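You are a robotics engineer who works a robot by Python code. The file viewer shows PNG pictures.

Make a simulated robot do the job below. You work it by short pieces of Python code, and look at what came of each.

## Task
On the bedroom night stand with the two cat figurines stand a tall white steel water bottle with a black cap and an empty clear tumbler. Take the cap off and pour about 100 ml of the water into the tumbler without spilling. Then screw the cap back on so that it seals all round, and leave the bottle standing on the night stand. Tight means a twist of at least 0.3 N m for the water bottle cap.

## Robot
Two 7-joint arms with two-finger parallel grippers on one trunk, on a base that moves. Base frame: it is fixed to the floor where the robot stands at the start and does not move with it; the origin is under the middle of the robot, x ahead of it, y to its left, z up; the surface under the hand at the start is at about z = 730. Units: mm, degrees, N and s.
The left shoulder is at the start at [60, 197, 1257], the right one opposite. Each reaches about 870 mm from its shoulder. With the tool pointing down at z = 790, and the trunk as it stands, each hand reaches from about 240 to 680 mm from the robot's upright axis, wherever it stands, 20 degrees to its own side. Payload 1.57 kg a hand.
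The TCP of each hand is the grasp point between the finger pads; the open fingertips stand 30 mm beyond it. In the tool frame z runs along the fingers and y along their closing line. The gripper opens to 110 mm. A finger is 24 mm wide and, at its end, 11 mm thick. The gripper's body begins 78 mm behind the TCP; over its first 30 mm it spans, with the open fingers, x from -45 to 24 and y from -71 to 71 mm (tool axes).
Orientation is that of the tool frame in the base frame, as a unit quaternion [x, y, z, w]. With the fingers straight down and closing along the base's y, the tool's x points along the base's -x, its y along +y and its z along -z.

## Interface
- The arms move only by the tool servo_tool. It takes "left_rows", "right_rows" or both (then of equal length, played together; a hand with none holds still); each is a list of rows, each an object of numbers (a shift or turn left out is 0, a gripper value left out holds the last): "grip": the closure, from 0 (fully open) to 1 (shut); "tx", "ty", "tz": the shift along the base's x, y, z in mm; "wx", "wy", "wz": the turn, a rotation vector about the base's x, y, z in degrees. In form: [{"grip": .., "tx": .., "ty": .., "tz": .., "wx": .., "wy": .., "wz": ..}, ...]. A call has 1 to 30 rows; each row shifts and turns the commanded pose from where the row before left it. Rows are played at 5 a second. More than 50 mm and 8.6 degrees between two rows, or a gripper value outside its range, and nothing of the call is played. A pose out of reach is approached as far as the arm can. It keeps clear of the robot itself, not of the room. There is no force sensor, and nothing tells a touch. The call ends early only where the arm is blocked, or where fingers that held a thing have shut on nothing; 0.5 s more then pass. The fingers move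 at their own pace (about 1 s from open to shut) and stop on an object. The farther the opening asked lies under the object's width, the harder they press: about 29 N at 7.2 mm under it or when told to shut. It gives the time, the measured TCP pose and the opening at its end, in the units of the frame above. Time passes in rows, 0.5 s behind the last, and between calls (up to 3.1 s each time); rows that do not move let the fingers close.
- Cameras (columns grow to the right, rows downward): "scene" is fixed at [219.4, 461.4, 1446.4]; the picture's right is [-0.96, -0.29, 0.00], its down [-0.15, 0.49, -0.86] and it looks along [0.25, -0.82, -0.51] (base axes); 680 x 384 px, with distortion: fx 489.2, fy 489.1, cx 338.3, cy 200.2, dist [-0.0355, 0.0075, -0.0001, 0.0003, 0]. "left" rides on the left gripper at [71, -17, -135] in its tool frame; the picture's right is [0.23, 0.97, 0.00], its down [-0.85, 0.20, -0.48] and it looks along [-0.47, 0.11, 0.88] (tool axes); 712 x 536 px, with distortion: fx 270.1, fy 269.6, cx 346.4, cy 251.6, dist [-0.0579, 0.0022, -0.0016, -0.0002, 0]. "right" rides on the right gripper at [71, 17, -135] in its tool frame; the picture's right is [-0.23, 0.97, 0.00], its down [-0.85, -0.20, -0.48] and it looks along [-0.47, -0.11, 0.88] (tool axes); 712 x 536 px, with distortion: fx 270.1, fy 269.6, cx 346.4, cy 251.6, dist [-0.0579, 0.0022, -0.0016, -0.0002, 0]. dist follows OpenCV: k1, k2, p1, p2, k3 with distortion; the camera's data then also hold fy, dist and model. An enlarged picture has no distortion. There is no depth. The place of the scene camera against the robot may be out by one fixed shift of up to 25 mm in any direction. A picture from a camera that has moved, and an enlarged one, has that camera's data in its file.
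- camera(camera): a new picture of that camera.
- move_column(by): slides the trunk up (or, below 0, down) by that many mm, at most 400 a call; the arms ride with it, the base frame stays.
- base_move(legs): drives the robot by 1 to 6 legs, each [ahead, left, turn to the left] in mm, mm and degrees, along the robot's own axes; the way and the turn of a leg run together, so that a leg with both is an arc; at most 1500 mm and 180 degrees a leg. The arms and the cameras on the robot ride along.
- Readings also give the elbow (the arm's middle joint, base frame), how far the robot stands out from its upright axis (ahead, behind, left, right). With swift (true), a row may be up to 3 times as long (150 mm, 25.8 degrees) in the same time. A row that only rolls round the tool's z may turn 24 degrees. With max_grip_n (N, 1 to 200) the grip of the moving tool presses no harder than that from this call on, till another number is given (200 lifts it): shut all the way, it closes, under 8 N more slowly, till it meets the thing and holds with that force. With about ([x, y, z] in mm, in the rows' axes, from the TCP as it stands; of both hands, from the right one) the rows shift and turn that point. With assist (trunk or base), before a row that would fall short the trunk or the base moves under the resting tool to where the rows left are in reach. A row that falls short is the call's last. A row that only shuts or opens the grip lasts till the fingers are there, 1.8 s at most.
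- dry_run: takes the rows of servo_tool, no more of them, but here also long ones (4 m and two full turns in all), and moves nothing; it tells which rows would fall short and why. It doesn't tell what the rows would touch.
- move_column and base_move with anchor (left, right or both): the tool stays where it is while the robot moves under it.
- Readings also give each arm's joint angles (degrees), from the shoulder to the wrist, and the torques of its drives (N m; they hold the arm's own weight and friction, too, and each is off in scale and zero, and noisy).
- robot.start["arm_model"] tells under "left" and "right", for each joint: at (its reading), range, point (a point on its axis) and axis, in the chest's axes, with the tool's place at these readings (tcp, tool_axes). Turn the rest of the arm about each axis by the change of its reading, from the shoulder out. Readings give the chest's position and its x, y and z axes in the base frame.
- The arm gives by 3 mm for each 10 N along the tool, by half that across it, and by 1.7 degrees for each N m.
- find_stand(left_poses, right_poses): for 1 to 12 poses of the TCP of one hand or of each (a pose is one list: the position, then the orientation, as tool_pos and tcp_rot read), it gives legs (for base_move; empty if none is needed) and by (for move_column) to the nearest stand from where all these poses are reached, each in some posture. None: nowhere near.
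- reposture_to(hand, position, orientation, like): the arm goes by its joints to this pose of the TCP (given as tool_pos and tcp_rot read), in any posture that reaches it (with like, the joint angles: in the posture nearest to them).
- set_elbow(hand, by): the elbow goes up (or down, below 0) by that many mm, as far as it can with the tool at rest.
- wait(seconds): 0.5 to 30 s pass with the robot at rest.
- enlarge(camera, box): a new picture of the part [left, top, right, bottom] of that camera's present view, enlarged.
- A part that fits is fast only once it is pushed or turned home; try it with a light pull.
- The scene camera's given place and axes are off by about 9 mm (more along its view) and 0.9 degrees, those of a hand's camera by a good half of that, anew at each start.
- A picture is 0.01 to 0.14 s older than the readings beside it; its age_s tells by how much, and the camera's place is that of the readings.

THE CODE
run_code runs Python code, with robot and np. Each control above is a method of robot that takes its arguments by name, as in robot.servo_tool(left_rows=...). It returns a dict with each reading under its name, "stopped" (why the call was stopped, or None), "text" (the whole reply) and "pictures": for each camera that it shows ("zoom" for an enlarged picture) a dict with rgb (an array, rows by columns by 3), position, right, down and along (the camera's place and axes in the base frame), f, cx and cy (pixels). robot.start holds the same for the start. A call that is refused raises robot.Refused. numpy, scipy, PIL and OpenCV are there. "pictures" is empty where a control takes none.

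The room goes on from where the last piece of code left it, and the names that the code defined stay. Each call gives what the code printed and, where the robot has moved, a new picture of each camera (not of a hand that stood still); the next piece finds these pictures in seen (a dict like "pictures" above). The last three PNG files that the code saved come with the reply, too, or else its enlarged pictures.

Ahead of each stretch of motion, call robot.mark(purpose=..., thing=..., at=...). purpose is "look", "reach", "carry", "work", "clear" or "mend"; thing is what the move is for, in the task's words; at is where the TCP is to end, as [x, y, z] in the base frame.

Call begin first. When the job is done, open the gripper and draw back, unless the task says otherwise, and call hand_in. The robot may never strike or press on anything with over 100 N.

Request:
begin()

```text
The code runs in /workdir/runs/start0.
time: 0.0
left_tool_pos: [492.6, 80.2, 1264.0]
left_tcp_rot: [-0.001, 1.0, 0.0, -0.001]
left_gripper_width: 110.2
left_joint angles: [-13.6, 19.4, 1.8, 82.8, -0.6, 77.8, 15.4]
left_joint torques: [-0.01, -12.9, -2.02, -7.11, 0.09, 0.15, 0.13]
left_elbow: [192.0, 163.4, 1539.1]
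right_tool_pos: [366.2, -262.6, 1258.8]
right_tcp_rot: [0.0, 1.0, -0.001, -0.001]
right_gripper_width: 109.9
right_joint angles: [3.1, -5.4, -8.2, 114.1, -0.8, 71.2, -11.0]
right_joint torques: [-0.43, -6.06, 0.29, -6.12, 0.0, 0.06, -0.01]
right_elbow: [65.5, -202.4, 1566.5]
trunk travel left (down, up): [-752.0, 238.0]
robot x, y, heading: [-1.0, 0.4, -0.1]
stands out: [539.0, 325.0, 296.0, 333.0]
chest position: [1.9, -0.2, 1255.7]
chest axes: [[1.0, 0.0, -0.0017], [0.0, 1.0, 0.0006], [0.0017, -0.0006, 1.0]]
at 0 s; pictures: scene, right, left
```

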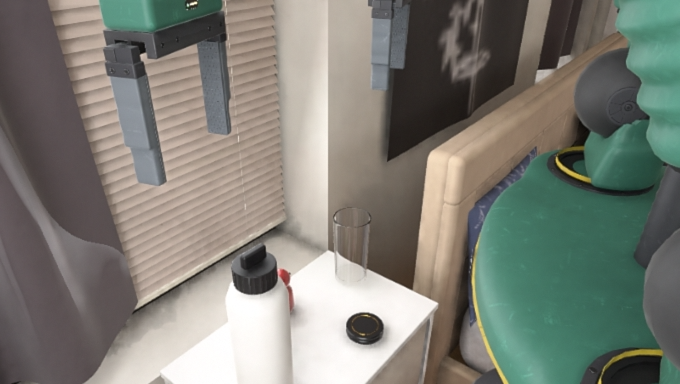

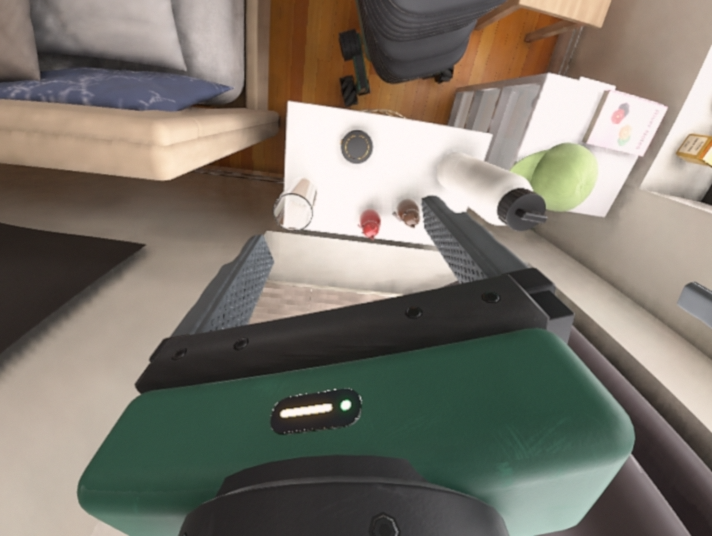

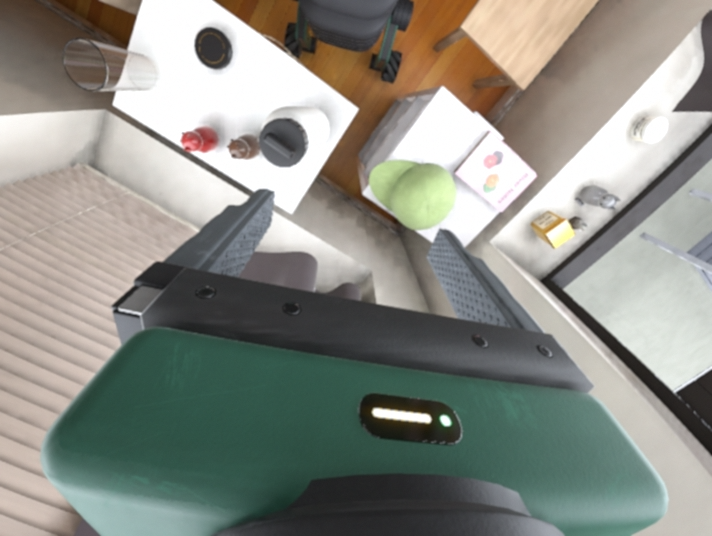

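```python
import pprint
s=robot.start
for k,v in s.items():
    if k not in('pictures','text'): print(k, v if k!='arm_model' else '')
pprint.pprint(s['arm_model'])
for c,p in s['pictures'].items():
    print(c,{k:v for k,v in p.items() if k!='rgb'})
z1=robot.enlarge(camera='scene',box=[150,190,450,384])
z2=robot.enlarge(camera='right',box=[260,70,560,270])
z3=robot.enlarge(camera='left',box=[50,0,380,230])
for z in (z1,z2,z3): print({k:v for k,v in z['pictures']['zoom'].items() if k!='rgb'}, z['pictures']['zoom']['rgb'].shape)
```

```text
stopped None
time 0.0
left_tool_pos [492.6, 80.2, 1264.0]
left_tcp_rot [-0.001, 1.0, 0.0, -0.001]
left_gripper_width 110.2
left_joint angles [-13.6, 19.4, 1.8, 82.8, -0.6, 77.8, 15.4]
left_joint torques [-0.01, -12.9, -2.02, -7.11, 0.09, 0.15, 0.13]
left_elbow [192.0, 163.4, 1539.1]
right_tool_pos [366.2, -262.6, 1258.8]
right_tcp_rot [0.0, 1.0, -0.001, -0.001]
right_gripper_width 109.9
right_joint angles [3.1, -5.4, -8.2, 114.1, -0.8, 71.2, -11.0]
right_joint torques [-0.43, -6.06, 0.29, -6.12, 0.0, 0.06, -0.01]
right_elbow [65.5, -202.4, 1566.5]
trunk travel left (down, up) [-752.0, 238.0]
robot x, y, heading [-1.0, 0.4, -0.1]
stands out [539.0, 325.0, 296.0, 333.0]
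chest position [1.9, -0.2, 1255.7]
chest axes [[1.0, 0.0, -0.0017], [0.0, 1.0, 0.0006], [0.0017, -0.0006, 1.0]]
arm_model 
{'left': {'at': [-13.63, 19.36, 1.75, 82.76, -0.6, 77.84, 15.41],
          'axis': [[-0.0017, 0.0006, 1.0],
                   [0.2357, 0.9718, -0.0002],
                   [-0.3206, 0.0776, -0.944],
                   [0.2636, 0.9646, -0.0102],
                   [-0.9429, 0.2599, 0.2081],
                   [0.2658, 0.964, 0.0],
                   [-0.0025, 0.0006, 1.0]],
          'point': [[58.0, 197.9, -99.0],
                    [57.9, 197.9, 1.0],
                    [87.7, 190.7, 88.9],
                    [189.7, 164.9, 282.5],
                    [290.3, 137.5, 296.6],
                    [488.7, 82.8, 252.8],
                    [488.8, 82.8, 182.8]],
          'range': [[-129.0, 129.0],
                    [-18.0, 155.0],
                    [-147.0, 147.0],
                    [2.0, 147.0],
                    [-164.0, 164.0],
                    [-115.0, 115.0],
                    [-172.0, 172.0]],
          'slides': [False, False, False, False, False, False, False],
          'tcp': [489.3, 82.7, 9.8],
          'tool_axes': [[-1.0, 0.0, -0.0025],
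                        [0.0, 1.0, -0.0006],
                        [0.0025, -0.0006, -1.0]]},
 'right': {'at': [3.13, -5.36, -8.21, 114.1, -0.8, 71.17, -11.04],
           'axis': [[0.0017, -0.0006, -1.0],
                    [0.0546, 0.9985, -0.0005],
                    [-0.0949, 0.0057, 0.9955],
                    [0.196, 0.9805, 0.0131],
                    [0.9297, -0.1815, -0.3206],
                    [0.1916, 0.9815, -0.0001],
                    [0.0023, -0.0005, -1.0]],
           'point': [[58.0, -196.5, -98.8],
                     [57.9, -196.5, 1.2],
                     [49.0, -195.9, 93.9],
                     [63.0, -201.7, 313.7],
                     [166.1, -222.3, 315.6],
                     [361.7, -260.5, 248.2],
                     [361.9, -260.5, 178.2]],
           'range': [[-129.0, 129.0],
                     [-18.0, 155.0],
                     [-147.0, 147.0],
                     [2.0, 147.0],
                     [-164.0, 164.0],
                     [-115.0, 115.0],
                     [-172.0, 172.0]],
           'slides': [False, False, False, False, False, False, False],
           'tcp': [362.3, -260.6, 5.2],
           'tool_axes': [[-1.0, 0.0001, -0.0023],
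                         [0.0001, 1.0, -0.0005],
                         [0.0023, -0.0005, -1.0]]}}
scene {'position': array([ 219.4,  461.4, 1446.4]), 'right': array([-0.9561, -0.2929,  0.    ]), 'down': array([-0.1499,  0.4892, -0.8592]), 'along': array([ 0.2517, -0.8215, -0.5117]), 'f': 489.2, 'cx': 338.3, 'cy': 200.2, 'fy': 489.1, 'dist': array([-0.0355,  0.0075, -0.0001,  0.0003,  0.    ]), 'model': 'radial', 'age_s': 0.119}
right {'position': array([ 295.1, -244.7, 1393.5]), 'right': array([2.269e-01, 9.739e-01, 9.000e-04]), 'down': array([ 0.8548, -0.1996,  0.479 ]), 'along': array([ 0.4666, -0.1079, -0.8779]), 'f': 270.1, 'cx': 346.4, 'cy': 251.6, 'fy': 269.6, 'dist': array([-0.0579,  0.0022, -0.0016, -0.0002,  0.    ]), 'model': 'radial', 'age_s': 0.095}
left {'position': array([ 421.5,   63.7, 1399.2]), 'right': array([-0.2272,  0.9738,  0.0014]), 'down': array([0.8554, 0.1989, 0.4783]), 'along': array([ 0.4655,  0.1099, -0.8782]), 'f': 270.1, 'cx': 346.4, 'cy': 251.6, 'fy': 269.6, 'dist': array([-0.0579,  0.0022, -0.0016, -0.0002,  0.    ]), 'model': 'radial', 'age_s': 0.094}
{'position': array([ 219.4,  461.4, 1446.4]), 'right': array([-0.9561, -0.2929,  0.    ]), 'down': array([-0.1499,  0.4892, -0.8592]), 'along': array([ 0.2517, -0.8215, -0.5117]), 'f': 960.7, 'cx': 416.3, 'cy': 20.0, 'age_s': 0.119} (385, 680, 3)
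{'position': array([ 295.1, -244.7, 1393.5]), 'right': array([2.269e-01, 9.739e-01, 9.000e-04]), 'down': array([ 0.8548, -0.1996,  0.479 ]), 'along': array([ 0.4666, -0.1079, -0.8779]), 'f': 604.9, 'cx': 199.5, 'cy': 464.9, 'age_s': 0.095} (539, 712, 3)
{'position': array([ 421.5,   63.7, 1399.2]), 'right': array([-0.2272,  0.9738,  0.0014]), 'down': array([0.8554, 0.1989, 0.4783]), 'along': array([ 0.4655,  0.1099, -0.8782]), 'f': 505.8, 'cx': 645.4, 'cy': 562.8, 'age_s': 0.094} (539, 712, 3)
at 0 s; pictures: 002_zoom.png, 003_zoom.png, 004_zoom.png
```

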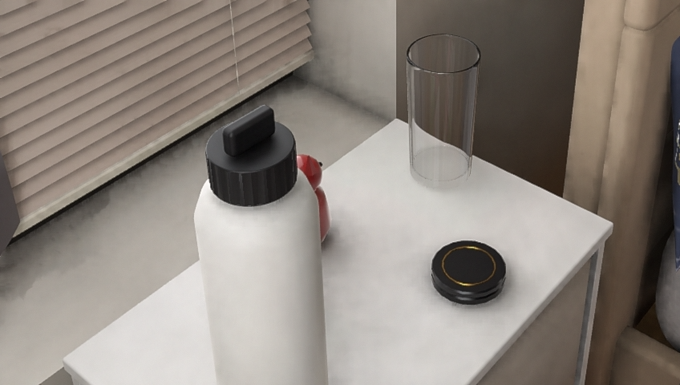

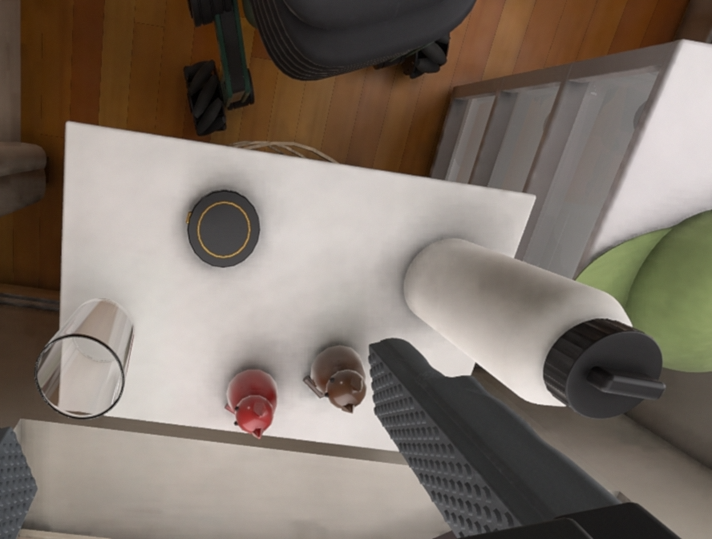

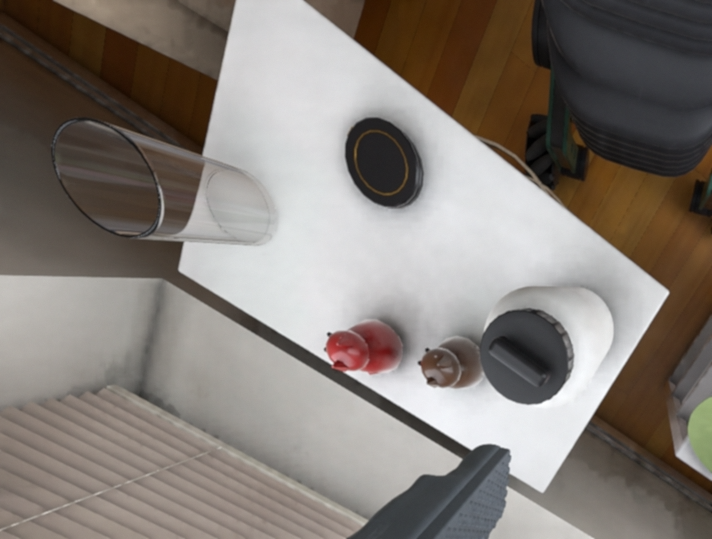

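```python
import cv2
from PIL import Image, ImageDraw
from scipy.spatial.transform import Rotation as Rot
from scipy.optimize import least_squares
np.set_printoptions(precision=2,suppress=True,linewidth=150)
def axes(p):
    M=np.array([p['right'],p['down'],p['along']],float)
    u,_,vt=np.linalg.svd(M); return u@vt
def ray(p,u,v):
    if 'dist' in p and p['dist'] is not None:
        K=np.array([[p['f'],0,p['cx']],[0,p.get('fy',p['f']),p['cy']],[0,0,1.]])
        x,y=cv2.undistortPoints(np.array([[[u,v]]],float),K,np.array(p['dist'],float))[0,0]
    else: x,y=(u-p['cx'])/p['f'],(v-p['cy'])/p['f']
    d=axes(p).T@np.array([x,y,1.]); return np.array(p['position'],float),d/np.linalg.norm(d)
def proj(p,P):
    P=np.atleast_2d(P); q=(P-p['position'])@axes(p).T
    x,y=q[:,0]/q[:,2],q[:,1]/q[:,2]
    if 'dist' in p and p['dist'] is not None:
        k1,k2,p1,p2,k3=p['dist']; r2=x*x+y*y; k=1+k1*r2+k2*r2**2+k3*r2**3
        x,y=x*k+2*p1*x*y+p2*(r2+2*x*x), y*k+p1*(r2+2*y*y)+2*p2*x*y
    return np.c_[p['f']*x+p['cx'],p.get('fy',p['f'])*y+p['cy']]
def onz(p,u,v,z):
    o,d=ray(p,u,v); return o+d*(z-o[2])/d[2]
def tri(obs):
    A=np.zeros((3,3));b=np.zeros(3);rs=[]
    for p,u,v in obs:
        o,d=ray(p,u,v);M=np.eye(3)-np.outer(d,d);A+=M;b+=M@o;rs.append((o,M))
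    P=np.linalg.solve(A,b);return P,np.array([np.linalg.norm(M@(P-o)) for o,M in rs])
S,R,L=[z['pictures']['zoom'] for z in (z1,z2,z3)]
print('corner near right',tri([(S,612,224),(R,67,122)]))
print('corner far right',tri([(S,397,119),(L,179,269)]))
print('corner near left',tri([(L,668,293),(R,535,196)]))
print('corner far left',tri([(L,542,492),(S,63,359)]))
print('disc',tri([(S,469,265),(R,223.5,229.5),(L,380.5,162.5)]))
print('glass top',tri([(S,443.5,53),(R,80,375.5),(L,107,178)]))
print('glass bot',tri([(S,441,166),(R,97,333),(L,241,207)]))
print('cap top',tri([(S,250.5,146),(R,614,374),(L,523,357)]))
print('red head',tri([(S,309,168),(R,255,415),(L,346,351)]))
print('brown head',tri([(R,346,389),(L,440,367)]))
def zoom(cam,box):
    return robot.enlarge(camera=cam,box=box)['pictures']['zoom']
Sc=zoom('scene',[195,235,315,305]); Sg=zoom('scene',[275,200,435,295]); Rc=zoom('right',[430,135,560,240])
```

```text
corner near right (array([ 250.35, -370.14,  703.15]), array([4.14, 4.14]))
corner far right (array([ 527.23, -465.29,  720.43]), array([1.51, 1.51]))
corner near left (array([425.96,  90.78, 696.29]), array([5.52, 5.52]))
corner far left (array([704.28, -18.81, 724.18]), array([2.79, 2.79]))
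disc (array([ 377.83, -236.59,  730.23]), array([0.8 , 6.95, 6.54]))
glass top (array([ 449.38, -388.69,  880.91]), array([0.63, 5.42, 4.82]))
glass bot (array([ 453.89, -399.15,  713.15]), array([1.53, 9.24, 8.58]))
cap top (array([ 485.09,  -12.54, 1024.86]), array([2.49, 3.57, 5.21]))
red head (array([ 555.6 , -243.55,  807.69]), array([4.37, 5.81, 5.37]))
brown head (array([ 555.12, -145.14,  793.71]), array([4.98, 4.98]))
at 0 s; pictures: 005_zoom.png, 006_zoom.png, 007_zoom.png
```

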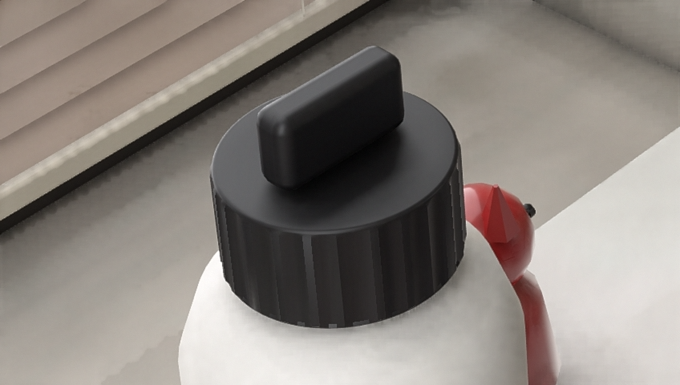

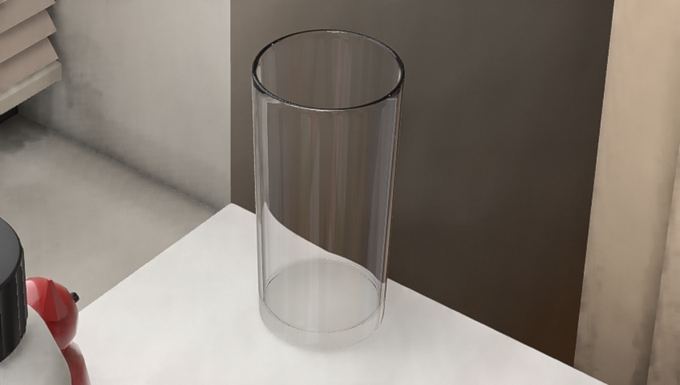

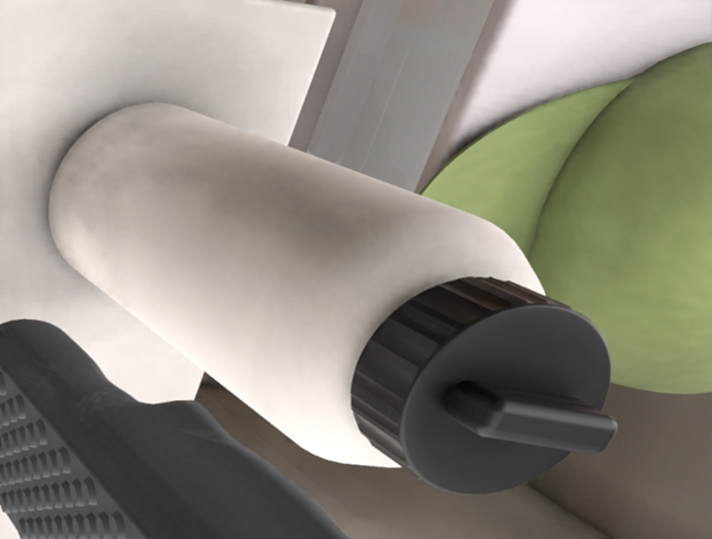

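```python
Sf=zoom('scene',[80,20,420,210]); Rf=zoom('right',[200,170,500,370]); Lf=zoom('left',[190,160,500,380])
```

```text
at 0 s; pictures: 008_zoom.png, 009_zoom.png, 010_zoom.png
```

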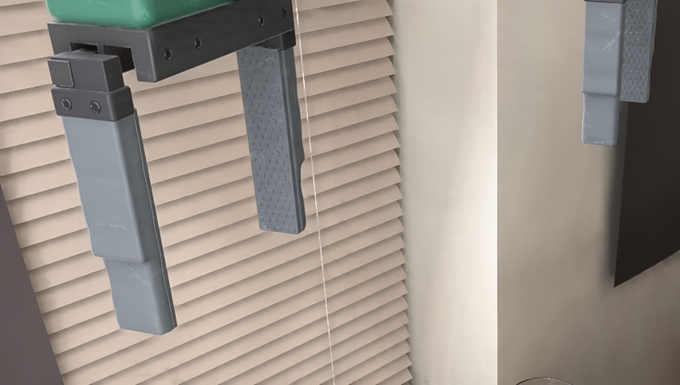

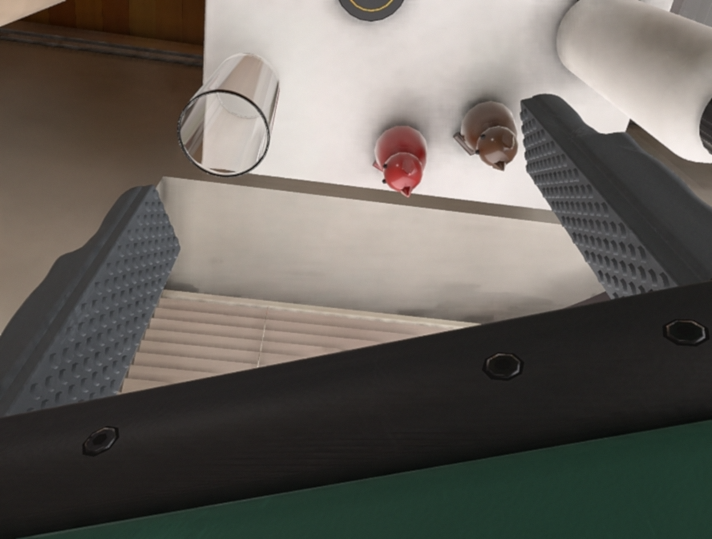

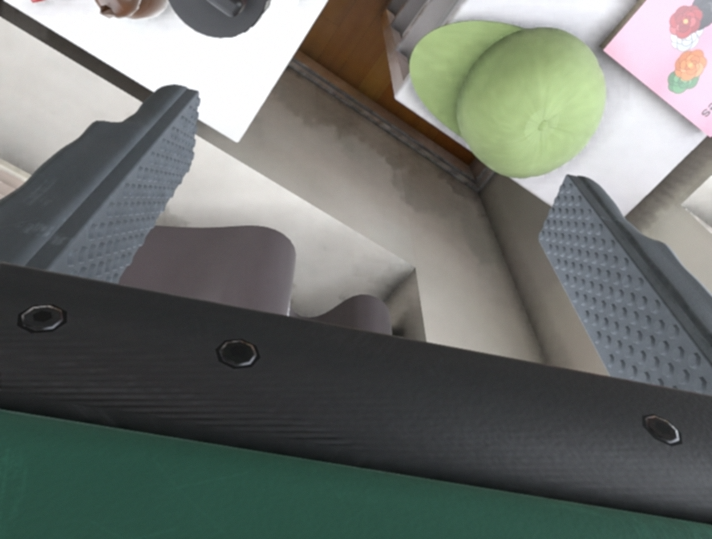

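```python
P0=robot.start['pictures']
def crops(specs,name,size=300,half=14):
    # specs: list of (cam,u,v) -> enlarged patches with centre cross
    out=[];pics=[]
    for cam,u,v in specs:
        W,H=(680,384) if cam=='scene' else (712,536)
        bw,bh=W/12,H/12
        l=min(max(u-bw,0),W-2*bw);t=min(max(v-bh,0),H-2*bh)
        z=zoom(cam,[l,t,l+2*bw,t+2*bh]); pics.append(z)
    return pics
Sf1=zoom('scene',[95,10,275,110]); Sf2=zoom('scene',[110,105,260,195]); Sf3=zoom('scene',[335,35,450,100])
```

```text
at 0 s; pictures: 011_zoom.png, 012_zoom.png, 013_zoom.png
```

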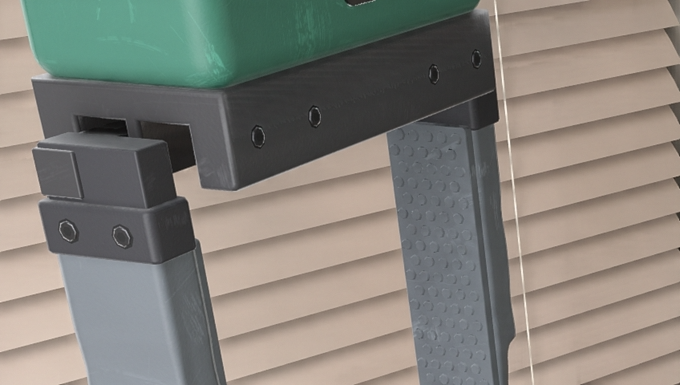

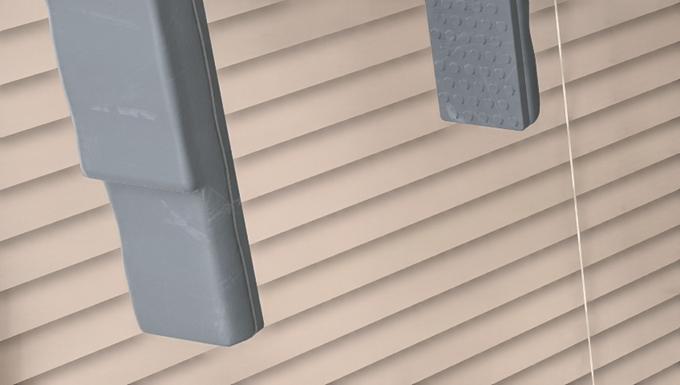

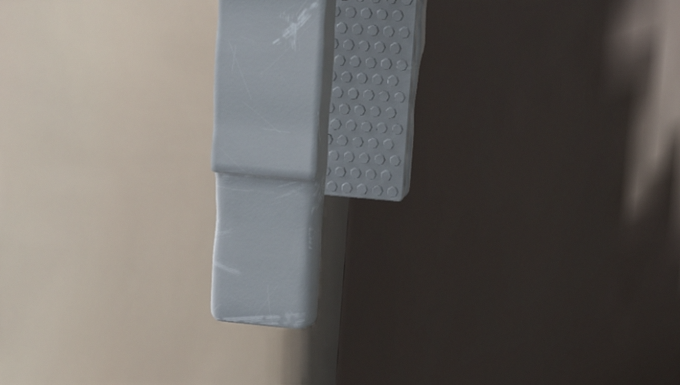

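```python
Rs=zoom('right',[150,150,530,420]); Ls=zoom('left',[180,150,580,420]); Lc=zoom('left',[230,80,370,220])
```

```text
at 0 s; pictures: 014_zoom.png, 015_zoom.png, 016_zoom.png
```

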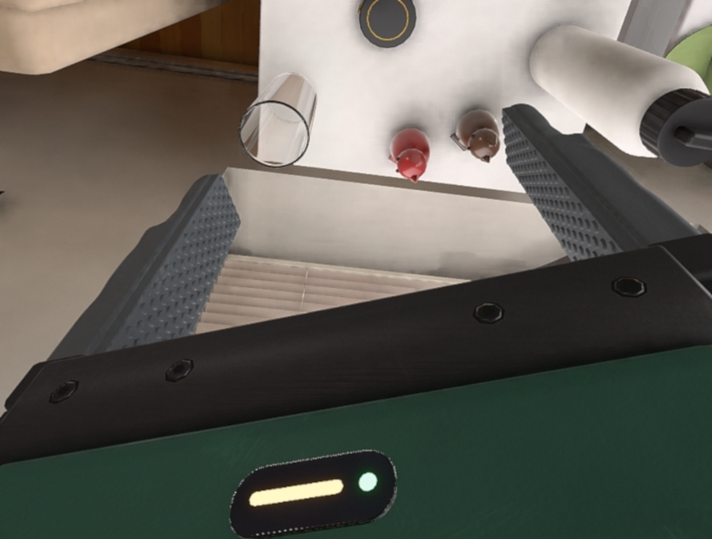

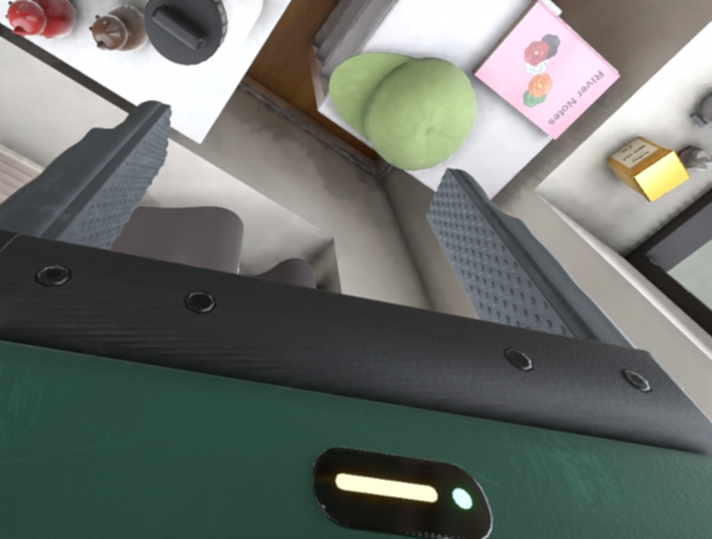

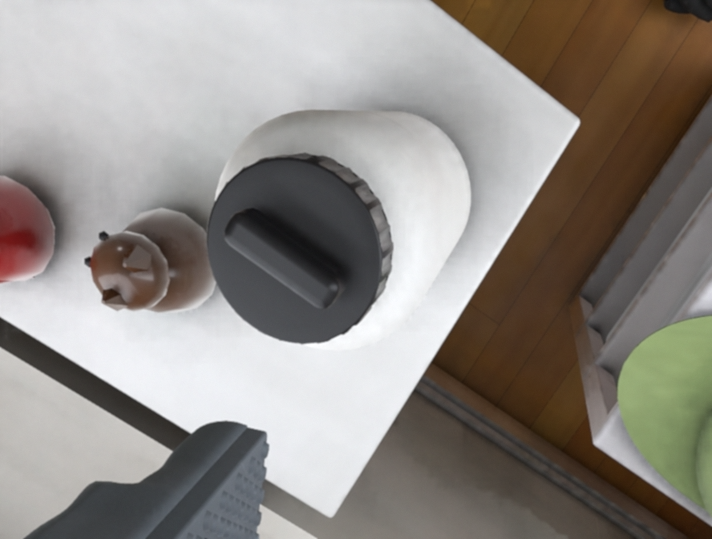

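```python
for p in (S,Sc,Sg,Sf,Sf1,Sf2,Sf3,P0['scene']): p['cam']='scene'
for p in (R,Rc,Rf,Rs,P0['right']): p['cam']='right'
for p in (L,Lf,Ls,Lc,P0['left']): p['cam']='left'
def zoom(cam,box):
    p=robot.enlarge(camera=cam,box=[float(b) for b in box])['pictures']['zoom'];p['cam']=cam;return p
def corr(p,c):
    A=axes(p); q=dict(p)
    q['position']=np.array(p['position'])+A.T@c[:3]
    A2=(A.T@Rot.from_rotvec(np.radians(c[3:])).as_matrix()).T
    q['right'],q['down'],q['along']=A2
    return q
TL=(np.array(s['left_tool_pos']),Rot.from_quat(s['left_tcp_rot'])); TR=(np.array(s['right_tool_pos']),Rot.from_quat(s['right_tcp_rot']))
def T(t,p): return t[0]+t[1].apply(p)
def circ_res(p,c,r,pts):
    th=np.linspace(0,2*np.pi,181); C=proj(p,np.c_[c[0]+r*np.cos(th),c[1]+r*np.sin(th),np.full(181,c[2])])
    out=[]
    a,b=C[:-1],C[1:];d=b-a;n=np.linalg.norm(d,axis=1)
    for q in np.array(pts,float):
        t=np.clip(((q-a)*d).sum(1)/n**2,0,1);e=q-(a+d*t[:,None]);i=np.argmin((e**2).sum(1))
        out.append((d[i,0]*e[i,1]-d[i,1]*e[i,0])/n[i])
    return np.array(out)
X0=dict(scene=np.zeros(6),right=np.zeros(6),left=np.zeros(6),scr=np.array([21,-70,28,46.]),tab=np.array([250,-370,715,-21,295,490.]),
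 disc=np.array([378,-237,735,28.]),gt=np.array([450,-390,880,36.]),gb=np.array([735,33.]),cap=np.array([485,-12,1025,30,995.]),sill=np.array([500,-480,720.]),bot=np.array([40.,960]))
def pack(X): return np.concatenate([X[k] for k in X])
def unpack(x,X0):
    X={};i=0
    for k in X0: X[k]=x[i:i+len(X0[k])];i+=len(X0[k])
    return X
def res0(X,verbose=False):
    r=[]
    def C(p): return corr(p,X[p['cam']])
    def pt(p,P,u,v,sg=1.5,n=''):
        e=(proj(C(p),P)[0]-[u,v])/sg; r.extend(e)
        if verbose: print(n,p['cam'],e*sg)
    def ci(p,c,rad,pts,sg=1.5,n=''):
        e=circ_res(C(p),c,rad,pts)/sg; r.extend(e)
        if verbose: print(n,p['cam'],e*sg)
    r.extend(X['scene']/[12,12,14,.6,.6,.6]); r.extend(X['right']/[3,3,4,.35,.35,.35]); r.extend(X['left']/[3,3,4,.35,.35,.35])
    xs,zs,y1,y2=X['scr']
    for y,a,b,c in zip((-y2,-y1,y1,y2),[(63.5,391),(179,370),(488.5,312.5),(629,286)],[(53,275.5),(200,301.5),(518,359),(637,380)],[(476,59),(434,74),(315,116.5),(258,136.5)]):
        pt(Rs,T(TR,[xs,y,zs]),*a,n='scr');pt(Ls,T(TL,[xs,y,zs]),*b,n='scr');pt(Sf1,T(TL,[xs,y,zs]),*c,sg=3,n='scr')
    pt(Rf,T(TR,[11,-55,30]),156,185,3,'tip');pt(Rf,T(TR,[-11,-55,30]),181,248,3,'tip');pt(Rf,T(TR,[11,55,30]),520,99,3,'tip');pt(Rf,T(TR,[-11,55,30]),525,169,4,'tip')
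    pt(Lf,T(TL,[11,-55,30]),199,91,3,'tip');pt(Lf,T(TL,[-11,-55,30]),193,163,4,'tip');pt(Lf,T(TL,[11,55,30]),566,175,3,'tip');pt(Lf,T(TL,[-11,55,30]),538,237,3,'tip')
    pt(Sf2,T(TL,[11,-55,30]),525,131,4,'tip');pt(Sf2,T(TL,[-11,-55,30]),441,121,4,'tip');pt(Sf2,T(TL,[11,55,30]),265,329,4,'tip');pt(Sf3,T(TR,[11,-55,30]),403,202,4,'tip')
    pt(Sf3,T(TR,[0,66,30]),259,324,5,'tip');pt(Sf2,T(TL,[0,66,30]),185,340,5,'tip')
    x,y,z,a,dp,wd=X['tab'];e1=np.array([np.cos(np.radians(a)),np.sin(np.radians(a)),0]);e2=np.array([-e1[1],e1[0],0]);o=np.array([x,y,z])
    pt(S,o,612.5,224,n='c');pt(R,o,66.5,121.5,n='c');pt(S,o+dp*e1,397,118.5,n='c');pt(L,o+dp*e1,178.5,269,n='c');pt(Sg,o+dp*e1,232,202.5,2,n='c')
    pt(Lc,o+wd*e2,581,122,2,n='c');pt(Rc,o+wd*e2,336,8.5,2,n='c');pt(Lc,o+wd*e2+dp*e1,331,518,2,n='c');pt(S,o+wd*e2+dp*e1,62.5,359.5,n='c')
    r.append((z-730)/10)
    d=X['disc'];ci(S,d[:3],d[3],[(443,265),(495,266),(469,246.5),(469,284.5)],n='disc');ci(R,d[:3],d[3],[(198,229),(249.5,229),(224,202),(224,257)],n='disc');pt(L,d[:3],380.5,162.5,n='disc')
    g=X['gt'];ci(Sg,g[:3],g[3],[(251.5,70),(406,72),(328,29),(330,111)],n='gt');ci(Rf,g[:3],g[3],[(177.5,131),(271,135),(222,89),(226,177)],n='gt');ci(L,g[:3],g[3],[(51,150),(164,209),(82,117.5),(134,239)],n='gt')
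    gb=X['gb'];ci(Sg,[g[0],g[1],gb[0]],gb[1],[(264,295),(380,297),(322,258.5),(322,333)],2,n='gb');ci(L,[g[0],g[1],gb[0]],gb[1],[(206,195),(228,169)],3,n='gb');ci(Rf,[g[0],g[1],gb[0]],gb[1],[(243,120)],3,n='gb')
    c=X['cap'];ci(Sc,c[:3],c[3],[(211,168),(459,148),(335,233),(270,226),(410,210),(430,103),(250,110)],3,n='cap');ci(Rc,c[:3],c[3],[(400,425),(611,372),(545,305),(470,493)],3,n='cap');ci(Lc,c[:3],c[3],[(206.5,240),(381,258),(283,156),(303,343)],3,n='cap')
    ci(Sc,[c[0],c[1],c[4]],c[3],[(335,328),(270,316),(420,303)],3,n='capb');ci(Rc,[c[0],c[1],c[4]],c[3],[(351,395),(480,276),(390,318)],3,n='capb')
    # bottle silhouette: rays tangent to the body
    for p,u,v in [(Rc,250,133),(Rc,420,191),(Rc,120,308),(Rc,280,434),(S,201,270),(S,216,380),(S,322,260),(S,327,380),(Lc,360,110),(Lc,430,287)]:
        oo,dd=ray(C(p),u,v);n=np.array([-dd[1],dd[0]]);n/=np.linalg.norm(n);e=abs(n@(c[:2]-oo[:2]))-X['bot'][0];r.append(e/0.8)
        if verbose: print('sil',p['cam'],e)
    r.append((X['bot'][1]-960)/50)
    # vertical wall corner in the scene view
    a=ray(C(Sf),497.5,5)[1];b=ray(C(Sf),497.5,380)[1];e=np.degrees(np.arctan2(a[1],a[0])-np.arctan2(b[1],b[0]));r.append(e/0.15)
    if verbose: print('vert',e)
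    return r
sol=least_squares(lambda x:np.array(res0(unpack(x,X0))),pack(X0),loss='soft_l1',x_scale='jac')
X=unpack(sol.x,X0);res0(X,True)
sd=unpack(np.sqrt(np.diag(np.linalg.inv(sol.jac.T@sol.jac))),X0)
for k in X: print(k,X[k],'+-',sd[k])
```

```text
scr right [-0.17  0.48]
scr left [-0.25 -0.02]
scr scene [-0.27 -0.1 ]
scr right [ 0.4  -0.17]
scr left [0.19 0.38]
scr scene [-0.68  0.25]
scr right [ 0.01 -0.31]
scr left [ 0.85 -0.07]
scr scene [0.36 0.45]
scr right [-0.   -0.01]
scr left [-0.48 -0.  ]
scr scene [1.18 0.79]
tip right [-1.26 -0.67]
tip right [-0.41 -2.69]
tip right [-1.82  2.19]
tip right [0.75 1.31]
tip left [1.22 1.31]
tip left [-0.45 -0.42]
tip left [-1.81 -0.93]
tip left [-0.46 -1.38]
tip scene [-4.83 -0.69]
tip scene [ 1.45 -1.33]
tip scene [-0.93 -3.38]
tip scene [-0.83 -2.47]
tip scene [2.03 3.  ]
tip scene [0.97 1.76]
c scene [ 0.93 -0.04]
c right [-0.44 -0.21]
c scene [-0.   -0.21]
c left [0.67 1.02]
c scene [0.48 0.37]
c left [-0.71 -0.63]
c right [0.45 1.08]
c left [ 0.73 -0.53]
c scene [-0.24 -0.43]
disc scene [-0.26 -0.19 -0.28  0.34]
disc right [-0.11  0.26 -0.26  0.56]
disc left [0.43 0.65]
gt scene [-0.33 -0.08 -0.26 -0.56]
gt right [ 0.01  0.08  0.6  -0.76]
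gt left [ 1.45  1.2  -1.08  0.19]
gb scene [-0.68 -0.11  0.21  0.37]
gb left [-0.4  -0.12]
gb right [4.19]
cap scene [ 0.76  0.89  0.54 -0.52 -0.87  0.06  0.9 ]
cap right [ 0.37 -0.33 -0.92 -2.72]
cap left [-1.51  1.13  0.89 -0.25]
capb scene [ 1.03 -0.6   0.18]
capb right [-0.06  1.55 -1.87]
sil right -0.4496235217049218
sil right 0.9124779865661026
sil right 0.6249655884778562
sil right 0.4397126124734143
sil scene -0.44782036469809583
sil scene -0.2288129658462097
sil scene 0.026559555187581907
sil scene -0.9595155092432464
sil left -0.021765269527833198
sil left 0.13486910658268414
vert 0.019064256284223598
Traceback (most recent call last):
  File "code6", line 67, in <module>
    sd=unpack(np.sqrt(np.diag(np.linalg.inv(sol.jac.T@sol.jac))),X0)
                              ~~~~~~~~~~~~~^^^^^^^^^^^^^^^^^^^
numpy.linalg.LinAlgError: Singular matrix
at 0 s; pictures: none, as the robot has not moved
```

```python
sd=unpack(np.sqrt(np.diag(np.linalg.inv(sol.jac.T@sol.jac+1e-6*np.eye(len(sol.x))))),X0)
for k in X: print(k,X[k],'+-',sd[k])
CAL={k:X[k].copy() for k in ('scene','left','right')}
def C(p): return corr(p,CAL[p['cam']])
s0,r0,l0=[C(P0[k]) for k in ('scene','right','left')]
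print('red head',tri([(C(S),309,168),(C(R),255,415),(C(L),346,351)]))
print('brown head',tri([(C(R),346,389),(C(L),440,367)]))
print('ridge -y end',tri([(C(Sc),380,52),(C(Rc),492,415),(C(Lc),232,227)]))
print('ridge +y end',tri([(C(Sc),275,118),(C(Rc),613,436),(C(Lc),330,297)]))
print('headboard top corner',tri([(s0,430,152),(r0,168,181)]))
print('poster corner',tri([(s0,387,161),(r0,146,244)]))
print('sill corner',tri([(s0,287,228),(l0,91,164)]))
x,y,z,a,dp,wd=X['tab'];E1=np.array([np.cos(np.radians(a)),np.sin(np.radians(a)),0]);E2=np.array([-E1[1],E1[0],0]);O=np.array([x,y,z])
print(O,O+dp*E1,O+wd*E2,O+dp*E1+wd*E2)
for u,v in [(443,87),(359,155),(455,255),(536,172)]: print('drawer',onz(l0,u,v,650),onz(l0,u,v,720))
print('drawer corner',tri([(l0,443,87),(r0,548,73)]),'hat',tri([(l0,425,202),(r0,578,180)]))
print('wheels',onz(l0,295,42,50),onz(l0,393,67,50),onz(r0,348,90,50),onz(r0,348,45,50))
print('desk',tri([(l0,524,91),(r0,603,27)]))
Image.fromarray(P0['scene']['rgb']).resize((1360,768),Image.LANCZOS).save('a.png')
```

```text
scene [-4.19  2.28 11.94  0.47  0.14 -0.67] +- [1.84 1.5  2.02 0.15 0.15 0.14]
right [-0.34  0.84 -7.79  0.4   0.25  0.45] +- [0.37 0.57 0.86 0.14 0.15 0.12]
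left [-6.16  2.8  -0.47  0.17 -0.04 -0.22] +- [0.33 0.54 0.8  0.14 0.14 0.11]
scr [ 23.11 -86.74  24.87  45.39] +- [0.56 0.67 0.3  0.51]
tab [ 247.8  -360.53  727.48  -21.29  302.87  478.26] +- [1.62 2.36 3.42 0.16 2.03 2.52]
disc [ 376.73 -233.73  747.43   26.05] +- [1.34 1.65 3.16 0.59]
gt [ 449.95 -386.42  889.88   40.23] +- [1.23 1.99 2.51 0.39]
gb [740.96  32.55] +- [3.34 0.67]
cap [ 484.75  -13.22 1033.43   29.87 1004.47] +- [0.79 0.84 1.19 0.27 1.38]
sill [ 519.5  -463.42  746.84] +- [1000. 1000. 1000.]
bot [ 44.28 960.  ] +- [ 0.35 49.94]
red head (array([ 552.18, -241.64,  819.27]), array([3.87, 0.67, 3.39]))
brown head (array([ 549.92, -144.25,  811.35]), array([0.06, 0.06]))
ridge -y end (array([ 477.76,  -29.15, 1054.4 ]), array([1.08, 1.09, 0.08]))
ridge +y end (array([ 491.  ,    4.03, 1055.28]), array([0.6 , 0.29, 0.8 ]))
headboard top corner (array([ 319.65, -525.33,  998.58]), array([1.77, 1.77]))
poster corner (array([ 453.26, -761.65,  847.83]), array([1.62, 1.62]))
sill corner (array([ 699.3 , -598.12,  676.55]), array([4.48, 4.48]))
[ 247.8  -360.53  727.48] [ 530.01 -470.48  727.48] [421.43  85.1  727.48] [703.64 -24.86 727.48]
drawer [324.05 274.55 650.  ] [333.47 254.38 720.  ]
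drawer [527.83 116.18 650.  ] [518.25 110.77 720.  ]
drawer [752.33 493.32 650.  ] [721.82 452.76 720.  ]
drawer [450.68 610.67 650.  ] [448.29 559.17 720.  ]
drawer corner (array([320.32, 282.49, 622.5 ]), array([0.03, 0.03])) hat (array([582.89, 304.11, 737.31]), array([5.24, 5.24]))
wheels [ 231.56 -205.93   50.  ] [225.14 212.43  50.  ] [ 223.16 -208.9    50.  ] [  61.38 -170.71   50.  ]
desk (array([227.27, 619.84, 390.59]), array([1.11, 1.11]))
at 0 s; pictures: a.png
```

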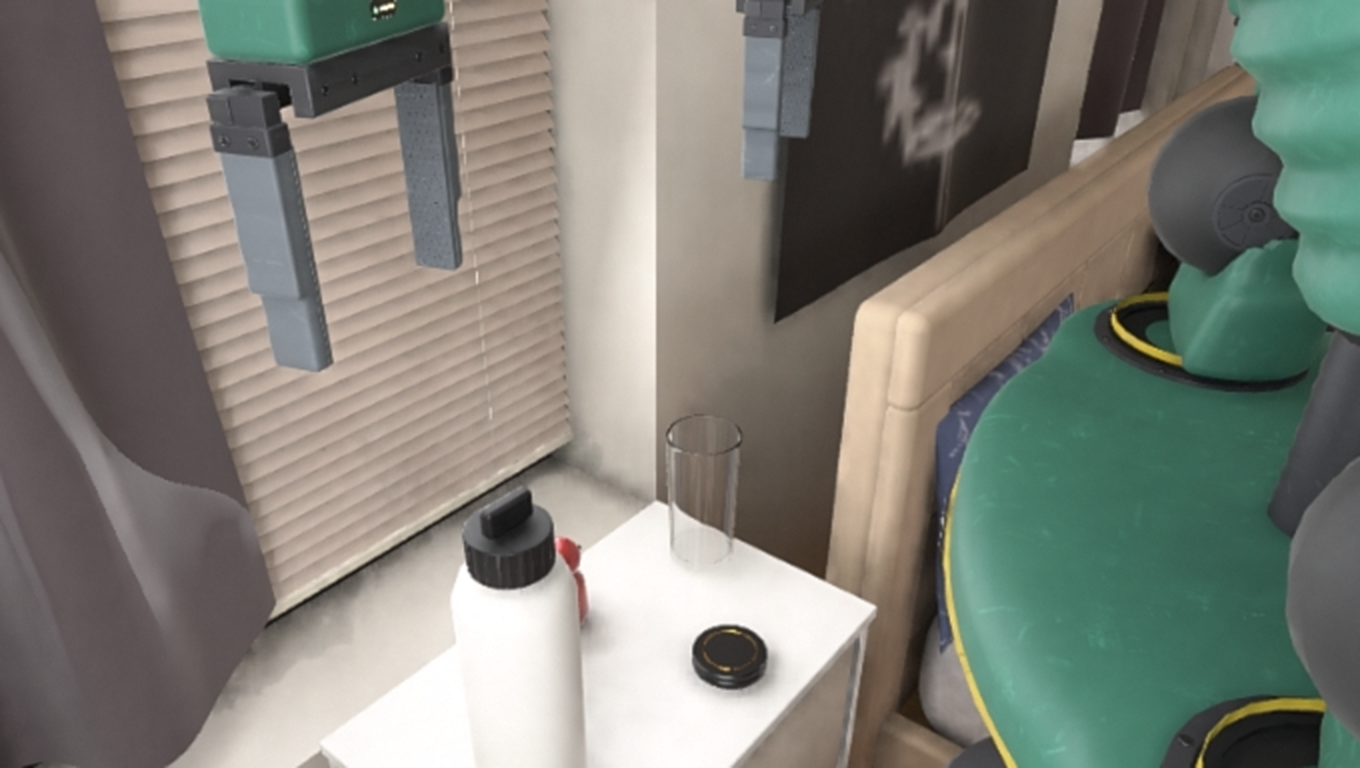

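```python
AM=robot.start['arm_model']
def fk(h,q,chest=np.array([1.9,-0.2,1255.7]),allp=False):
    m=AM[h];Rm=np.eye(3);t=np.zeros(3);pts=[]
    for i in range(7):
        a=np.array(m['axis'][i]);a/=np.linalg.norm(a);p=np.array(m['point'][i])
        pts.append(Rm@p+t+chest)
        Ri=Rot.from_rotvec(a*np.radians(q[i]-m['at'][i])).as_matrix()
        t=Rm@(p-Ri@p)+t;Rm=Rm@Ri
    P=Rm@np.array(m['tcp'])+t+chest;Q=Rot.from_matrix(Rm@np.array(m['tool_axes']).T)
    return (P,Q,np.array(pts)) if allp else (P,Q)
def ik(h,P,Q,q0,chest=np.array([1.9,-0.2,1255.7]),w=0.02):
    rg=np.array(AM[h]['range'])
    def f(q):
        p,r=fk(h,q,chest);return np.r_[p-P,np.degrees((r*Q.inv()).as_rotvec())*3,w*(q-q0)]
    so=least_squares(f,np.clip(q0,rg[:,0]+.1,rg[:,1]-.1),bounds=(rg[:,0],rg[:,1]));return so.x,np.linalg.norm(so.fun[:6])
DOWN=Rot.from_quat([0,1,0,0])
def Rz(a): return Rot.from_euler('z',a,degrees=True)
def side(head,pitch=0): return Rz(head)*Rot.from_euler('y',-(90-pitch),degrees=True)*DOWN
def row(dp,dr,grip=None):
    r=dict(tx=float(dp[0]),ty=float(dp[1]),tz=float(dp[2]),wx=float(dr[0]),wy=float(dr[1]),wz=float(dr[2]))
    if grip is not None: r['grip']=float(grip)
    return r
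def rows_of(poses):
    return [row(b[0]-a[0],np.degrees((b[1]*a[1].inv()).as_rotvec())) for a,b in zip(poses[:-1],poses[1:])]
B=np.array([484.8,-13.2,728.]);G=np.array([450,-386.4,890.])
def pourpose(head,pitch,tilt,lip,hg=132,H=298,rl=24,pd=None):
    # bottle tips towards heading pd (default: to the right of the tool)
    pd=head-90 if pd is None else pd
    d=np.array([np.cos(np.radians(pd)),np.sin(np.radians(pd)),0]);ax=np.cross([0,0,1],d)
    Rt=Rot.from_rotvec(ax*np.radians(tilt))
    return lip-Rt.apply(d*rl+[0,0,H-hg]),Rt*side(head,pitch)
qL=np.array(s['left_joint angles']);qR=np.array(s['right_joint angles'])
for dz in (0,-100,-200):
  ch=np.array([1.9,-0.2,1255.7+dz])
  for pitch in (0,20):
    for head in (-45,-65):
        q,e=ik('left',B+[0,0,132],side(head,pitch),qL,ch);print(dz,pitch,head,'grasp',q.round(),round(e,1),fk('left',q,ch,True)[2][[3,5]].round().tolist())
    for head in (-20,-35):
        P,Q=pourpose(head,pitch,80,G+[0,0,20]);q2,e=ik('left',P,Q,q,ch);print('      pour',head,q2.round(),round(e,1),P.round(),fk('left',q2,ch,True)[2][[3,5]].round().tolist())
for yaw in (-150,0,150):
    q,e=ik('right',np.array([484.8,-13.2,1038]),Rz(yaw)*DOWN,qR+[0,0,0,0,0,0,-yaw]);print(yaw,q.round(),e)
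for pitch in (0,20):
    Qg=side(-55,pitch);Pg=B+[0,0,132]
    print(robot.dry_run(left_rows=rows_of([TL,(Pg-Qg.apply([0,0,110]),Qg),(Pg,Qg),(Pg+[0,0,60],Qg),pourpose(-25,pitch,45,G+[0,0,120]),pourpose(-25,pitch,80,G+[0,0,20]),pourpose(-25,pitch,95,G+[0,0,20])]))['text'])
```

```text
0 0 -45 grasp [ 17. 104.  19.  95. -62. -82. -26.] 0.0 [[343.0, 274.0, 1148.0], [313.0, 159.0, 860.0]]
0 0 -65 grasp [ 16. 101.  14.  83. -83. -77.  -6.] 0.0 [[348.0, 273.0, 1162.0], [382.0, 207.0, 860.0]]
      pour -20 [ -28.  105.   39.   74.   -3.  -90. -118.] 0.0 [ 507. -229.  905.] [[310.0, 42.0, 1151.0], [279.0, -146.0, 905.0]]
      pour -35 [ -26.  100.   29.   70.  -13.  -75. -105.] 0.0 [ 546. -249.  905.] [[322.0, 51.0, 1170.0], [347.0, -110.0, 905.0]]
0 20 -45 grasp [  9.  87.  16. 110. -43. -70. -25.] 0.0 [[369.0, 239.0, 1238.0], [323.0, 148.0, 943.0]]
0 20 -65 grasp [ 19.  87.  19. 100. -77. -52. -11.] 0.0 [[358.0, 290.0, 1238.0], [388.0, 194.0, 943.0]]
      pour -20 [ -36.  112.   54.   56.    8.  -95. -129.] 0.0 [ 507. -229.  905.] [[269.0, 9.0, 1122.0], [265.0, -228.0, 919.0]]
      pour -35 [ -31.  106.   43.   61.    4.  -81. -122.] 0.0 [ 546. -249.  905.] [[297.0, 26.0, 1148.0], [312.0, -185.0, 919.0]]
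-100 0 -45 grasp [ 25.  89.  25. 115. -60. -78. -33.] 0.0 [[349.0, 313.0, 1128.0], [313.0, 159.0, 860.0]]
-100 0 -65 grasp [ 26.  86.  23. 104. -85. -68. -10.] 0.0 [[346.0, 322.0, 1147.0], [382.0, 207.0, 860.0]]
      pour -20 [ -24.   88.   40.   93.    5.  -94. -120.] 0.0 [ 507. -229.  905.] [[334.0, 49.0, 1142.0], [279.0, -146.0, 905.0]]
      pour -35 [ -23.   83.   29.   89.   -7.  -77. -108.] 0.0 [ 546. -249.  905.] [[340.0, 59.0, 1167.0], [347.0, -110.0, 905.0]]
-100 20 -45 grasp [  9.  68.  17. 126. -38. -69. -22.] 0.0 [[359.0, 234.0, 1241.0], [323.0, 148.0, 943.0]]
-100 20 -65 grasp [ 25.  71.  26. 115. -75. -47. -11.] 0.0 [[341.0, 315.0, 1226.0], [388.0, 194.0, 943.0]]
      pour -20 [ -32.   93.   49.   77.   21. -101. -128.] 0.0 [ 507. -229.  905.] [[306.0, 10.0, 1117.0], [265.0, -228.0, 919.0]]
      pour -35 [ -30.   86.   38.   81.   16.  -85. -121.] 0.0 [ 546. -249.  905.] [[320.0, 25.0, 1150.0], [312.0, -185.0, 919.0]]
-200 0 -45 grasp [ 22.  69.  27. 131. -51. -80. -29.] 0.0 [[345.0, 297.0, 1137.0], [313.0, 159.0, 860.0]]
-200 0 -65 grasp [ 32.  70.  30. 119. -82. -63.  -9.] 0.0 [[325.0, 343.0, 1135.0], [382.0, 207.0, 860.0]]
      pour -20 [ -24.   69.   40.  105.   17.  -91. -119.] 0.0 [ 507. -229.  905.] [[324.0, 53.0, 1141.0], [279.0, -146.0, 905.0]]
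      pour -35 [ -24.   65.   29.  101.    2.  -74. -106.] 0.0 [ 546. -249.  905.] [[322.0, 64.0, 1162.0], [347.0, -110.0, 905.0]]
-200 20 -45 grasp [  7.  47.  18. 137. -35. -64. -13.] 0.0 [[307.0, 218.0, 1246.0], [323.0, 148.0, 943.0]]
-200 20 -65 grasp [ 27.  53.  30. 125. -74. -46.  -1.] 0.0 [[303.0, 304.0, 1222.0], [388.0, 194.0, 943.0]]
      pour -20 [ -33.   75.   46.   89.   36. -100. -127.] 0.0 [ 507. -229.  905.] [[303.0, 11.0, 1116.0], [265.0, -228.0, 919.0]]
      pour -35 [ -31.   67.   34.   93.   28.  -81. -119.] 0.0 [ 546. -249.  905.] [[303.0, 25.0, 1149.0], [312.0, -185.0, 919.0]]
-150 [-26.  39.  -4.  97.   3.  44. 171.] 0.010510766248251844
0 [-26.  39.  -4.  97.   3.  44.  21.] 0.010512300267218461
150 [ -26.   39.   -4.   97.    3.   44. -129.] 0.01051105915377168
every row is in reach
left hand would fall short: row 5, 6 (row 5: the arm would meet the robot's body; short by 23.0 mm and 25.0 degrees; the last pose is in reach with the trunk moved by -100.0 mm; with assist the robot looks for a place from which the rows are in reach)
at 0 s; pictures: scene
```

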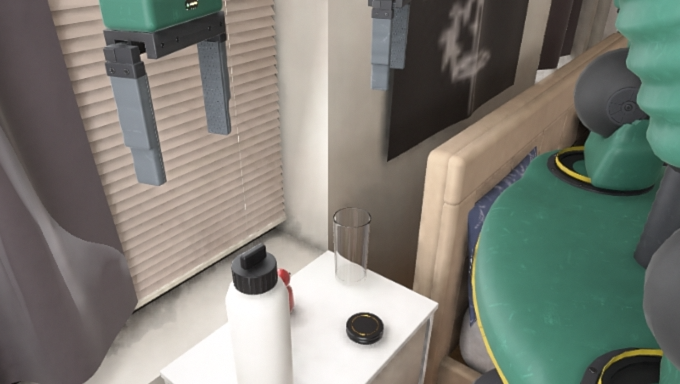

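```python
for u,v in [(470,270),(480,230),(485,350)]: print(onz(s0,u,v,1120),onz(s0,u,v,1090))
Qg=side(-50);Pg=B+[0,0,132]
for head,pd in ((-5,-95),(-20,-95),(-15,-105),(-30,-100)):
    ps=[TL,(Pg-Qg.apply([0,0,110]),Qg),(Pg,Qg),(Pg+[0,0,50],Qg)]+[pourpose(head,0,t,G+[0,12,h],pd=pd) for t,h in((40,130),(55,60),(70,45),(85,30),(95,25))]
    print(head,pd,robot.dry_run(left_rows=rows_of(ps))['text'])
    for dz in (0,-120):
        q=np.array([17.,100,19,95,-62,-82,-26]);ch=np.array([1.9,-0.2,1255.7+dz])
        for P,Q in ps[4::2]:
            q,e=ik('left',P,Q,q,ch);print('   ',dz,q.round(),round(e,1),P.round(),fk('left',q,ch,True)[2][[3,5]].round().tolist())
_=zoom('left',[160,100,290,190]);_=zoom('left',[250,0,480,140]);_=zoom('right',[340,180,460,260])
```

```text
[ 210.81   27.3  1120.  ] [ 209.37  -12.91 1090.  ]
[ 205.13  -53.5  1120.  ] [ 203.16 -101.32 1090.  ]
[ 190.2   135.24 1120.  ] [ 186.82  105.2  1090.  ]
-5 -95 left hand would fall short: row 4, 5, 6, 7 (row 4: the arm would meet the robot's body; short by 30.0 mm and 8.0 degrees; the last pose is in reach with the trunk moved by -200.0 mm; with assist the robot looks for a place from which the rows are in reach)
    0 [ -37.  117.   60.   60.   -4. -100.  -92.] 0.0 [ 461. -250.  908.] [[258.0, 12.0, 1103.0], [219.0, -228.0, 908.0]]
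    0 [ -33.  112.   50.   69.    3. -104. -115.] 0.0 [ 464. -211.  901.] [[281.0, 24.0, 1120.0], [222.0, -190.0, 901.0]]
    0 [ -32.  101.   46.   81.   12. -107. -138.] 0.0 [ 464. -212.  953.] [[300.0, 16.0, 1173.0], [222.0, -190.0, 953.0]]
    -120 [ -29.  100.   60.   84.    4. -109.  -98.] 0.0 [ 461. -250.  908.] [[310.0, 23.0, 1068.0], [219.0, -228.0, 908.0]]
    -120 [ -27.   94.   51.   92.   12. -111. -118.] 0.0 [ 464. -211.  901.] [[322.0, 32.0, 1096.0], [222.0, -190.0, 901.0]]
    -120 [ -28.   83.   50.   98.   22. -111. -141.] 0.0 [ 464. -212.  953.] [[321.0, 27.0, 1154.0], [222.0, -190.0, 953.0]]
-20 -95 every row is in reach
    0 [-26. 107.  53.  81.   0. -92. -90.] 0.0 [ 461. -250.  908.] [[310.0, 46.0, 1147.0], [231.0, -181.0, 949.0]]
    0 [ -26.  101.   48.   86.   13.  -95. -113.] 0.0 [ 464. -211.  901.] [[317.0, 41.0, 1173.0], [232.0, -169.0, 960.0]]
    0 [ -30.   92.   49.   89.   27.  -99. -138.] 0.0 [ 464. -212.  953.] [[316.0, 22.0, 1221.0], [230.0, -197.0, 1016.0]]
    -120 [-22.  89.  56.  99.  11. -97. -93.] 0.0 [ 461. -250.  908.] [[338.0, 56.0, 1121.0], [231.0, -181.0, 949.0]]
    -120 [ -23.   83.   52.  103.   24.  -99. -116.] 0.0 [ 464. -211.  901.] [[336.0, 53.0, 1153.0], [232.0, -169.0, 960.0]]
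    -120 [ -26.   74.   54.  102.   39. -100. -142.] 0.0 [ 464. -212.  953.] [[320.0, 37.0, 1201.0], [230.0, -197.0, 1016.0]]
-15 -105 left hand would fall short: row 4, 5, 6 (row 4: the arm would meet the robot's body; short by 10.0 mm and 2.0 degrees; another posture of the arm reaches the last pose; with assist the robot looks for a place from which the rows are in reach)
    0 [-29. 113.  53.  68.  -8. -93. -89.] 0.0 [ 482. -254.  908.] [[289.0, 36.0, 1118.0], [248.0, -191.0, 908.0]]
    0 [ -28.  108.   43.   74.   -2.  -95. -111.] 0.0 [ 492. -216.  901.] [[304.0, 43.0, 1138.0], [258.0, -153.0, 901.0]]
    0 [ -29.   96.   39.   85.    7.  -98. -133.] 0.0 [ 492. -217.  953.] [[318.0, 32.0, 1196.0], [258.0, -154.0, 953.0]]
    -120 [ -24.   95.   54.   90.    2. -100.  -94.] 0.0 [ 482. -254.  908.] [[330.0, 47.0, 1092.0], [248.0, -191.0, 908.0]]
    -120 [ -23.   88.   44.   96.    8. -101. -113.] 0.0 [ 492. -216.  901.] [[335.0, 51.0, 1123.0], [258.0, -153.0, 901.0]]
    -120 [ -26.   76.   42.  103.   17.  -99. -135.] 0.0 [ 492. -217.  953.] [[327.0, 43.0, 1185.0], [258.0, -154.0, 953.0]]
-30 -100 every row is in reach
    0 [-22. 100.  46.  88.  -0. -83. -85.] 0.0 [ 472. -251.  908.] [[330.0, 61.0, 1181.0], [258.0, -149.0, 962.0]]
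    0 [ -25.   93.   42.   91.   16.  -85. -109.] 0.0 [ 479. -213.  901.] [[331.0, 48.0, 1212.0], [259.0, -145.0, 979.0]]
    0 [ -29.   85.   43.   93.   33.  -88. -135.] 0.0 [ 478. -214.  953.] [[320.0, 24.0, 1261.0], [252.0, -181.0, 1036.0]]
    -120 [-19.  81.  50. 104.  12. -85. -88.] 0.0 [ 472. -251.  908.] [[345.0, 72.0, 1163.0], [258.0, -149.0, 962.0]]
    -120 [ -22.   74.   46.  107.   28.  -85. -112.] 0.0 [ 479. -213.  901.] [[334.0, 62.0, 1199.0], [259.0, -145.0, 979.0]]
    -120 [ -26.   66.   47.  104.   45.  -86. -139.] 0.0 [ 478. -214.  953.] [[310.0, 44.0, 1244.0], [252.0, -181.0, 1036.0]]
at 0 s; pictures: scene, 024_zoom.png, 025_zoom.png, 026_zoom.png
```

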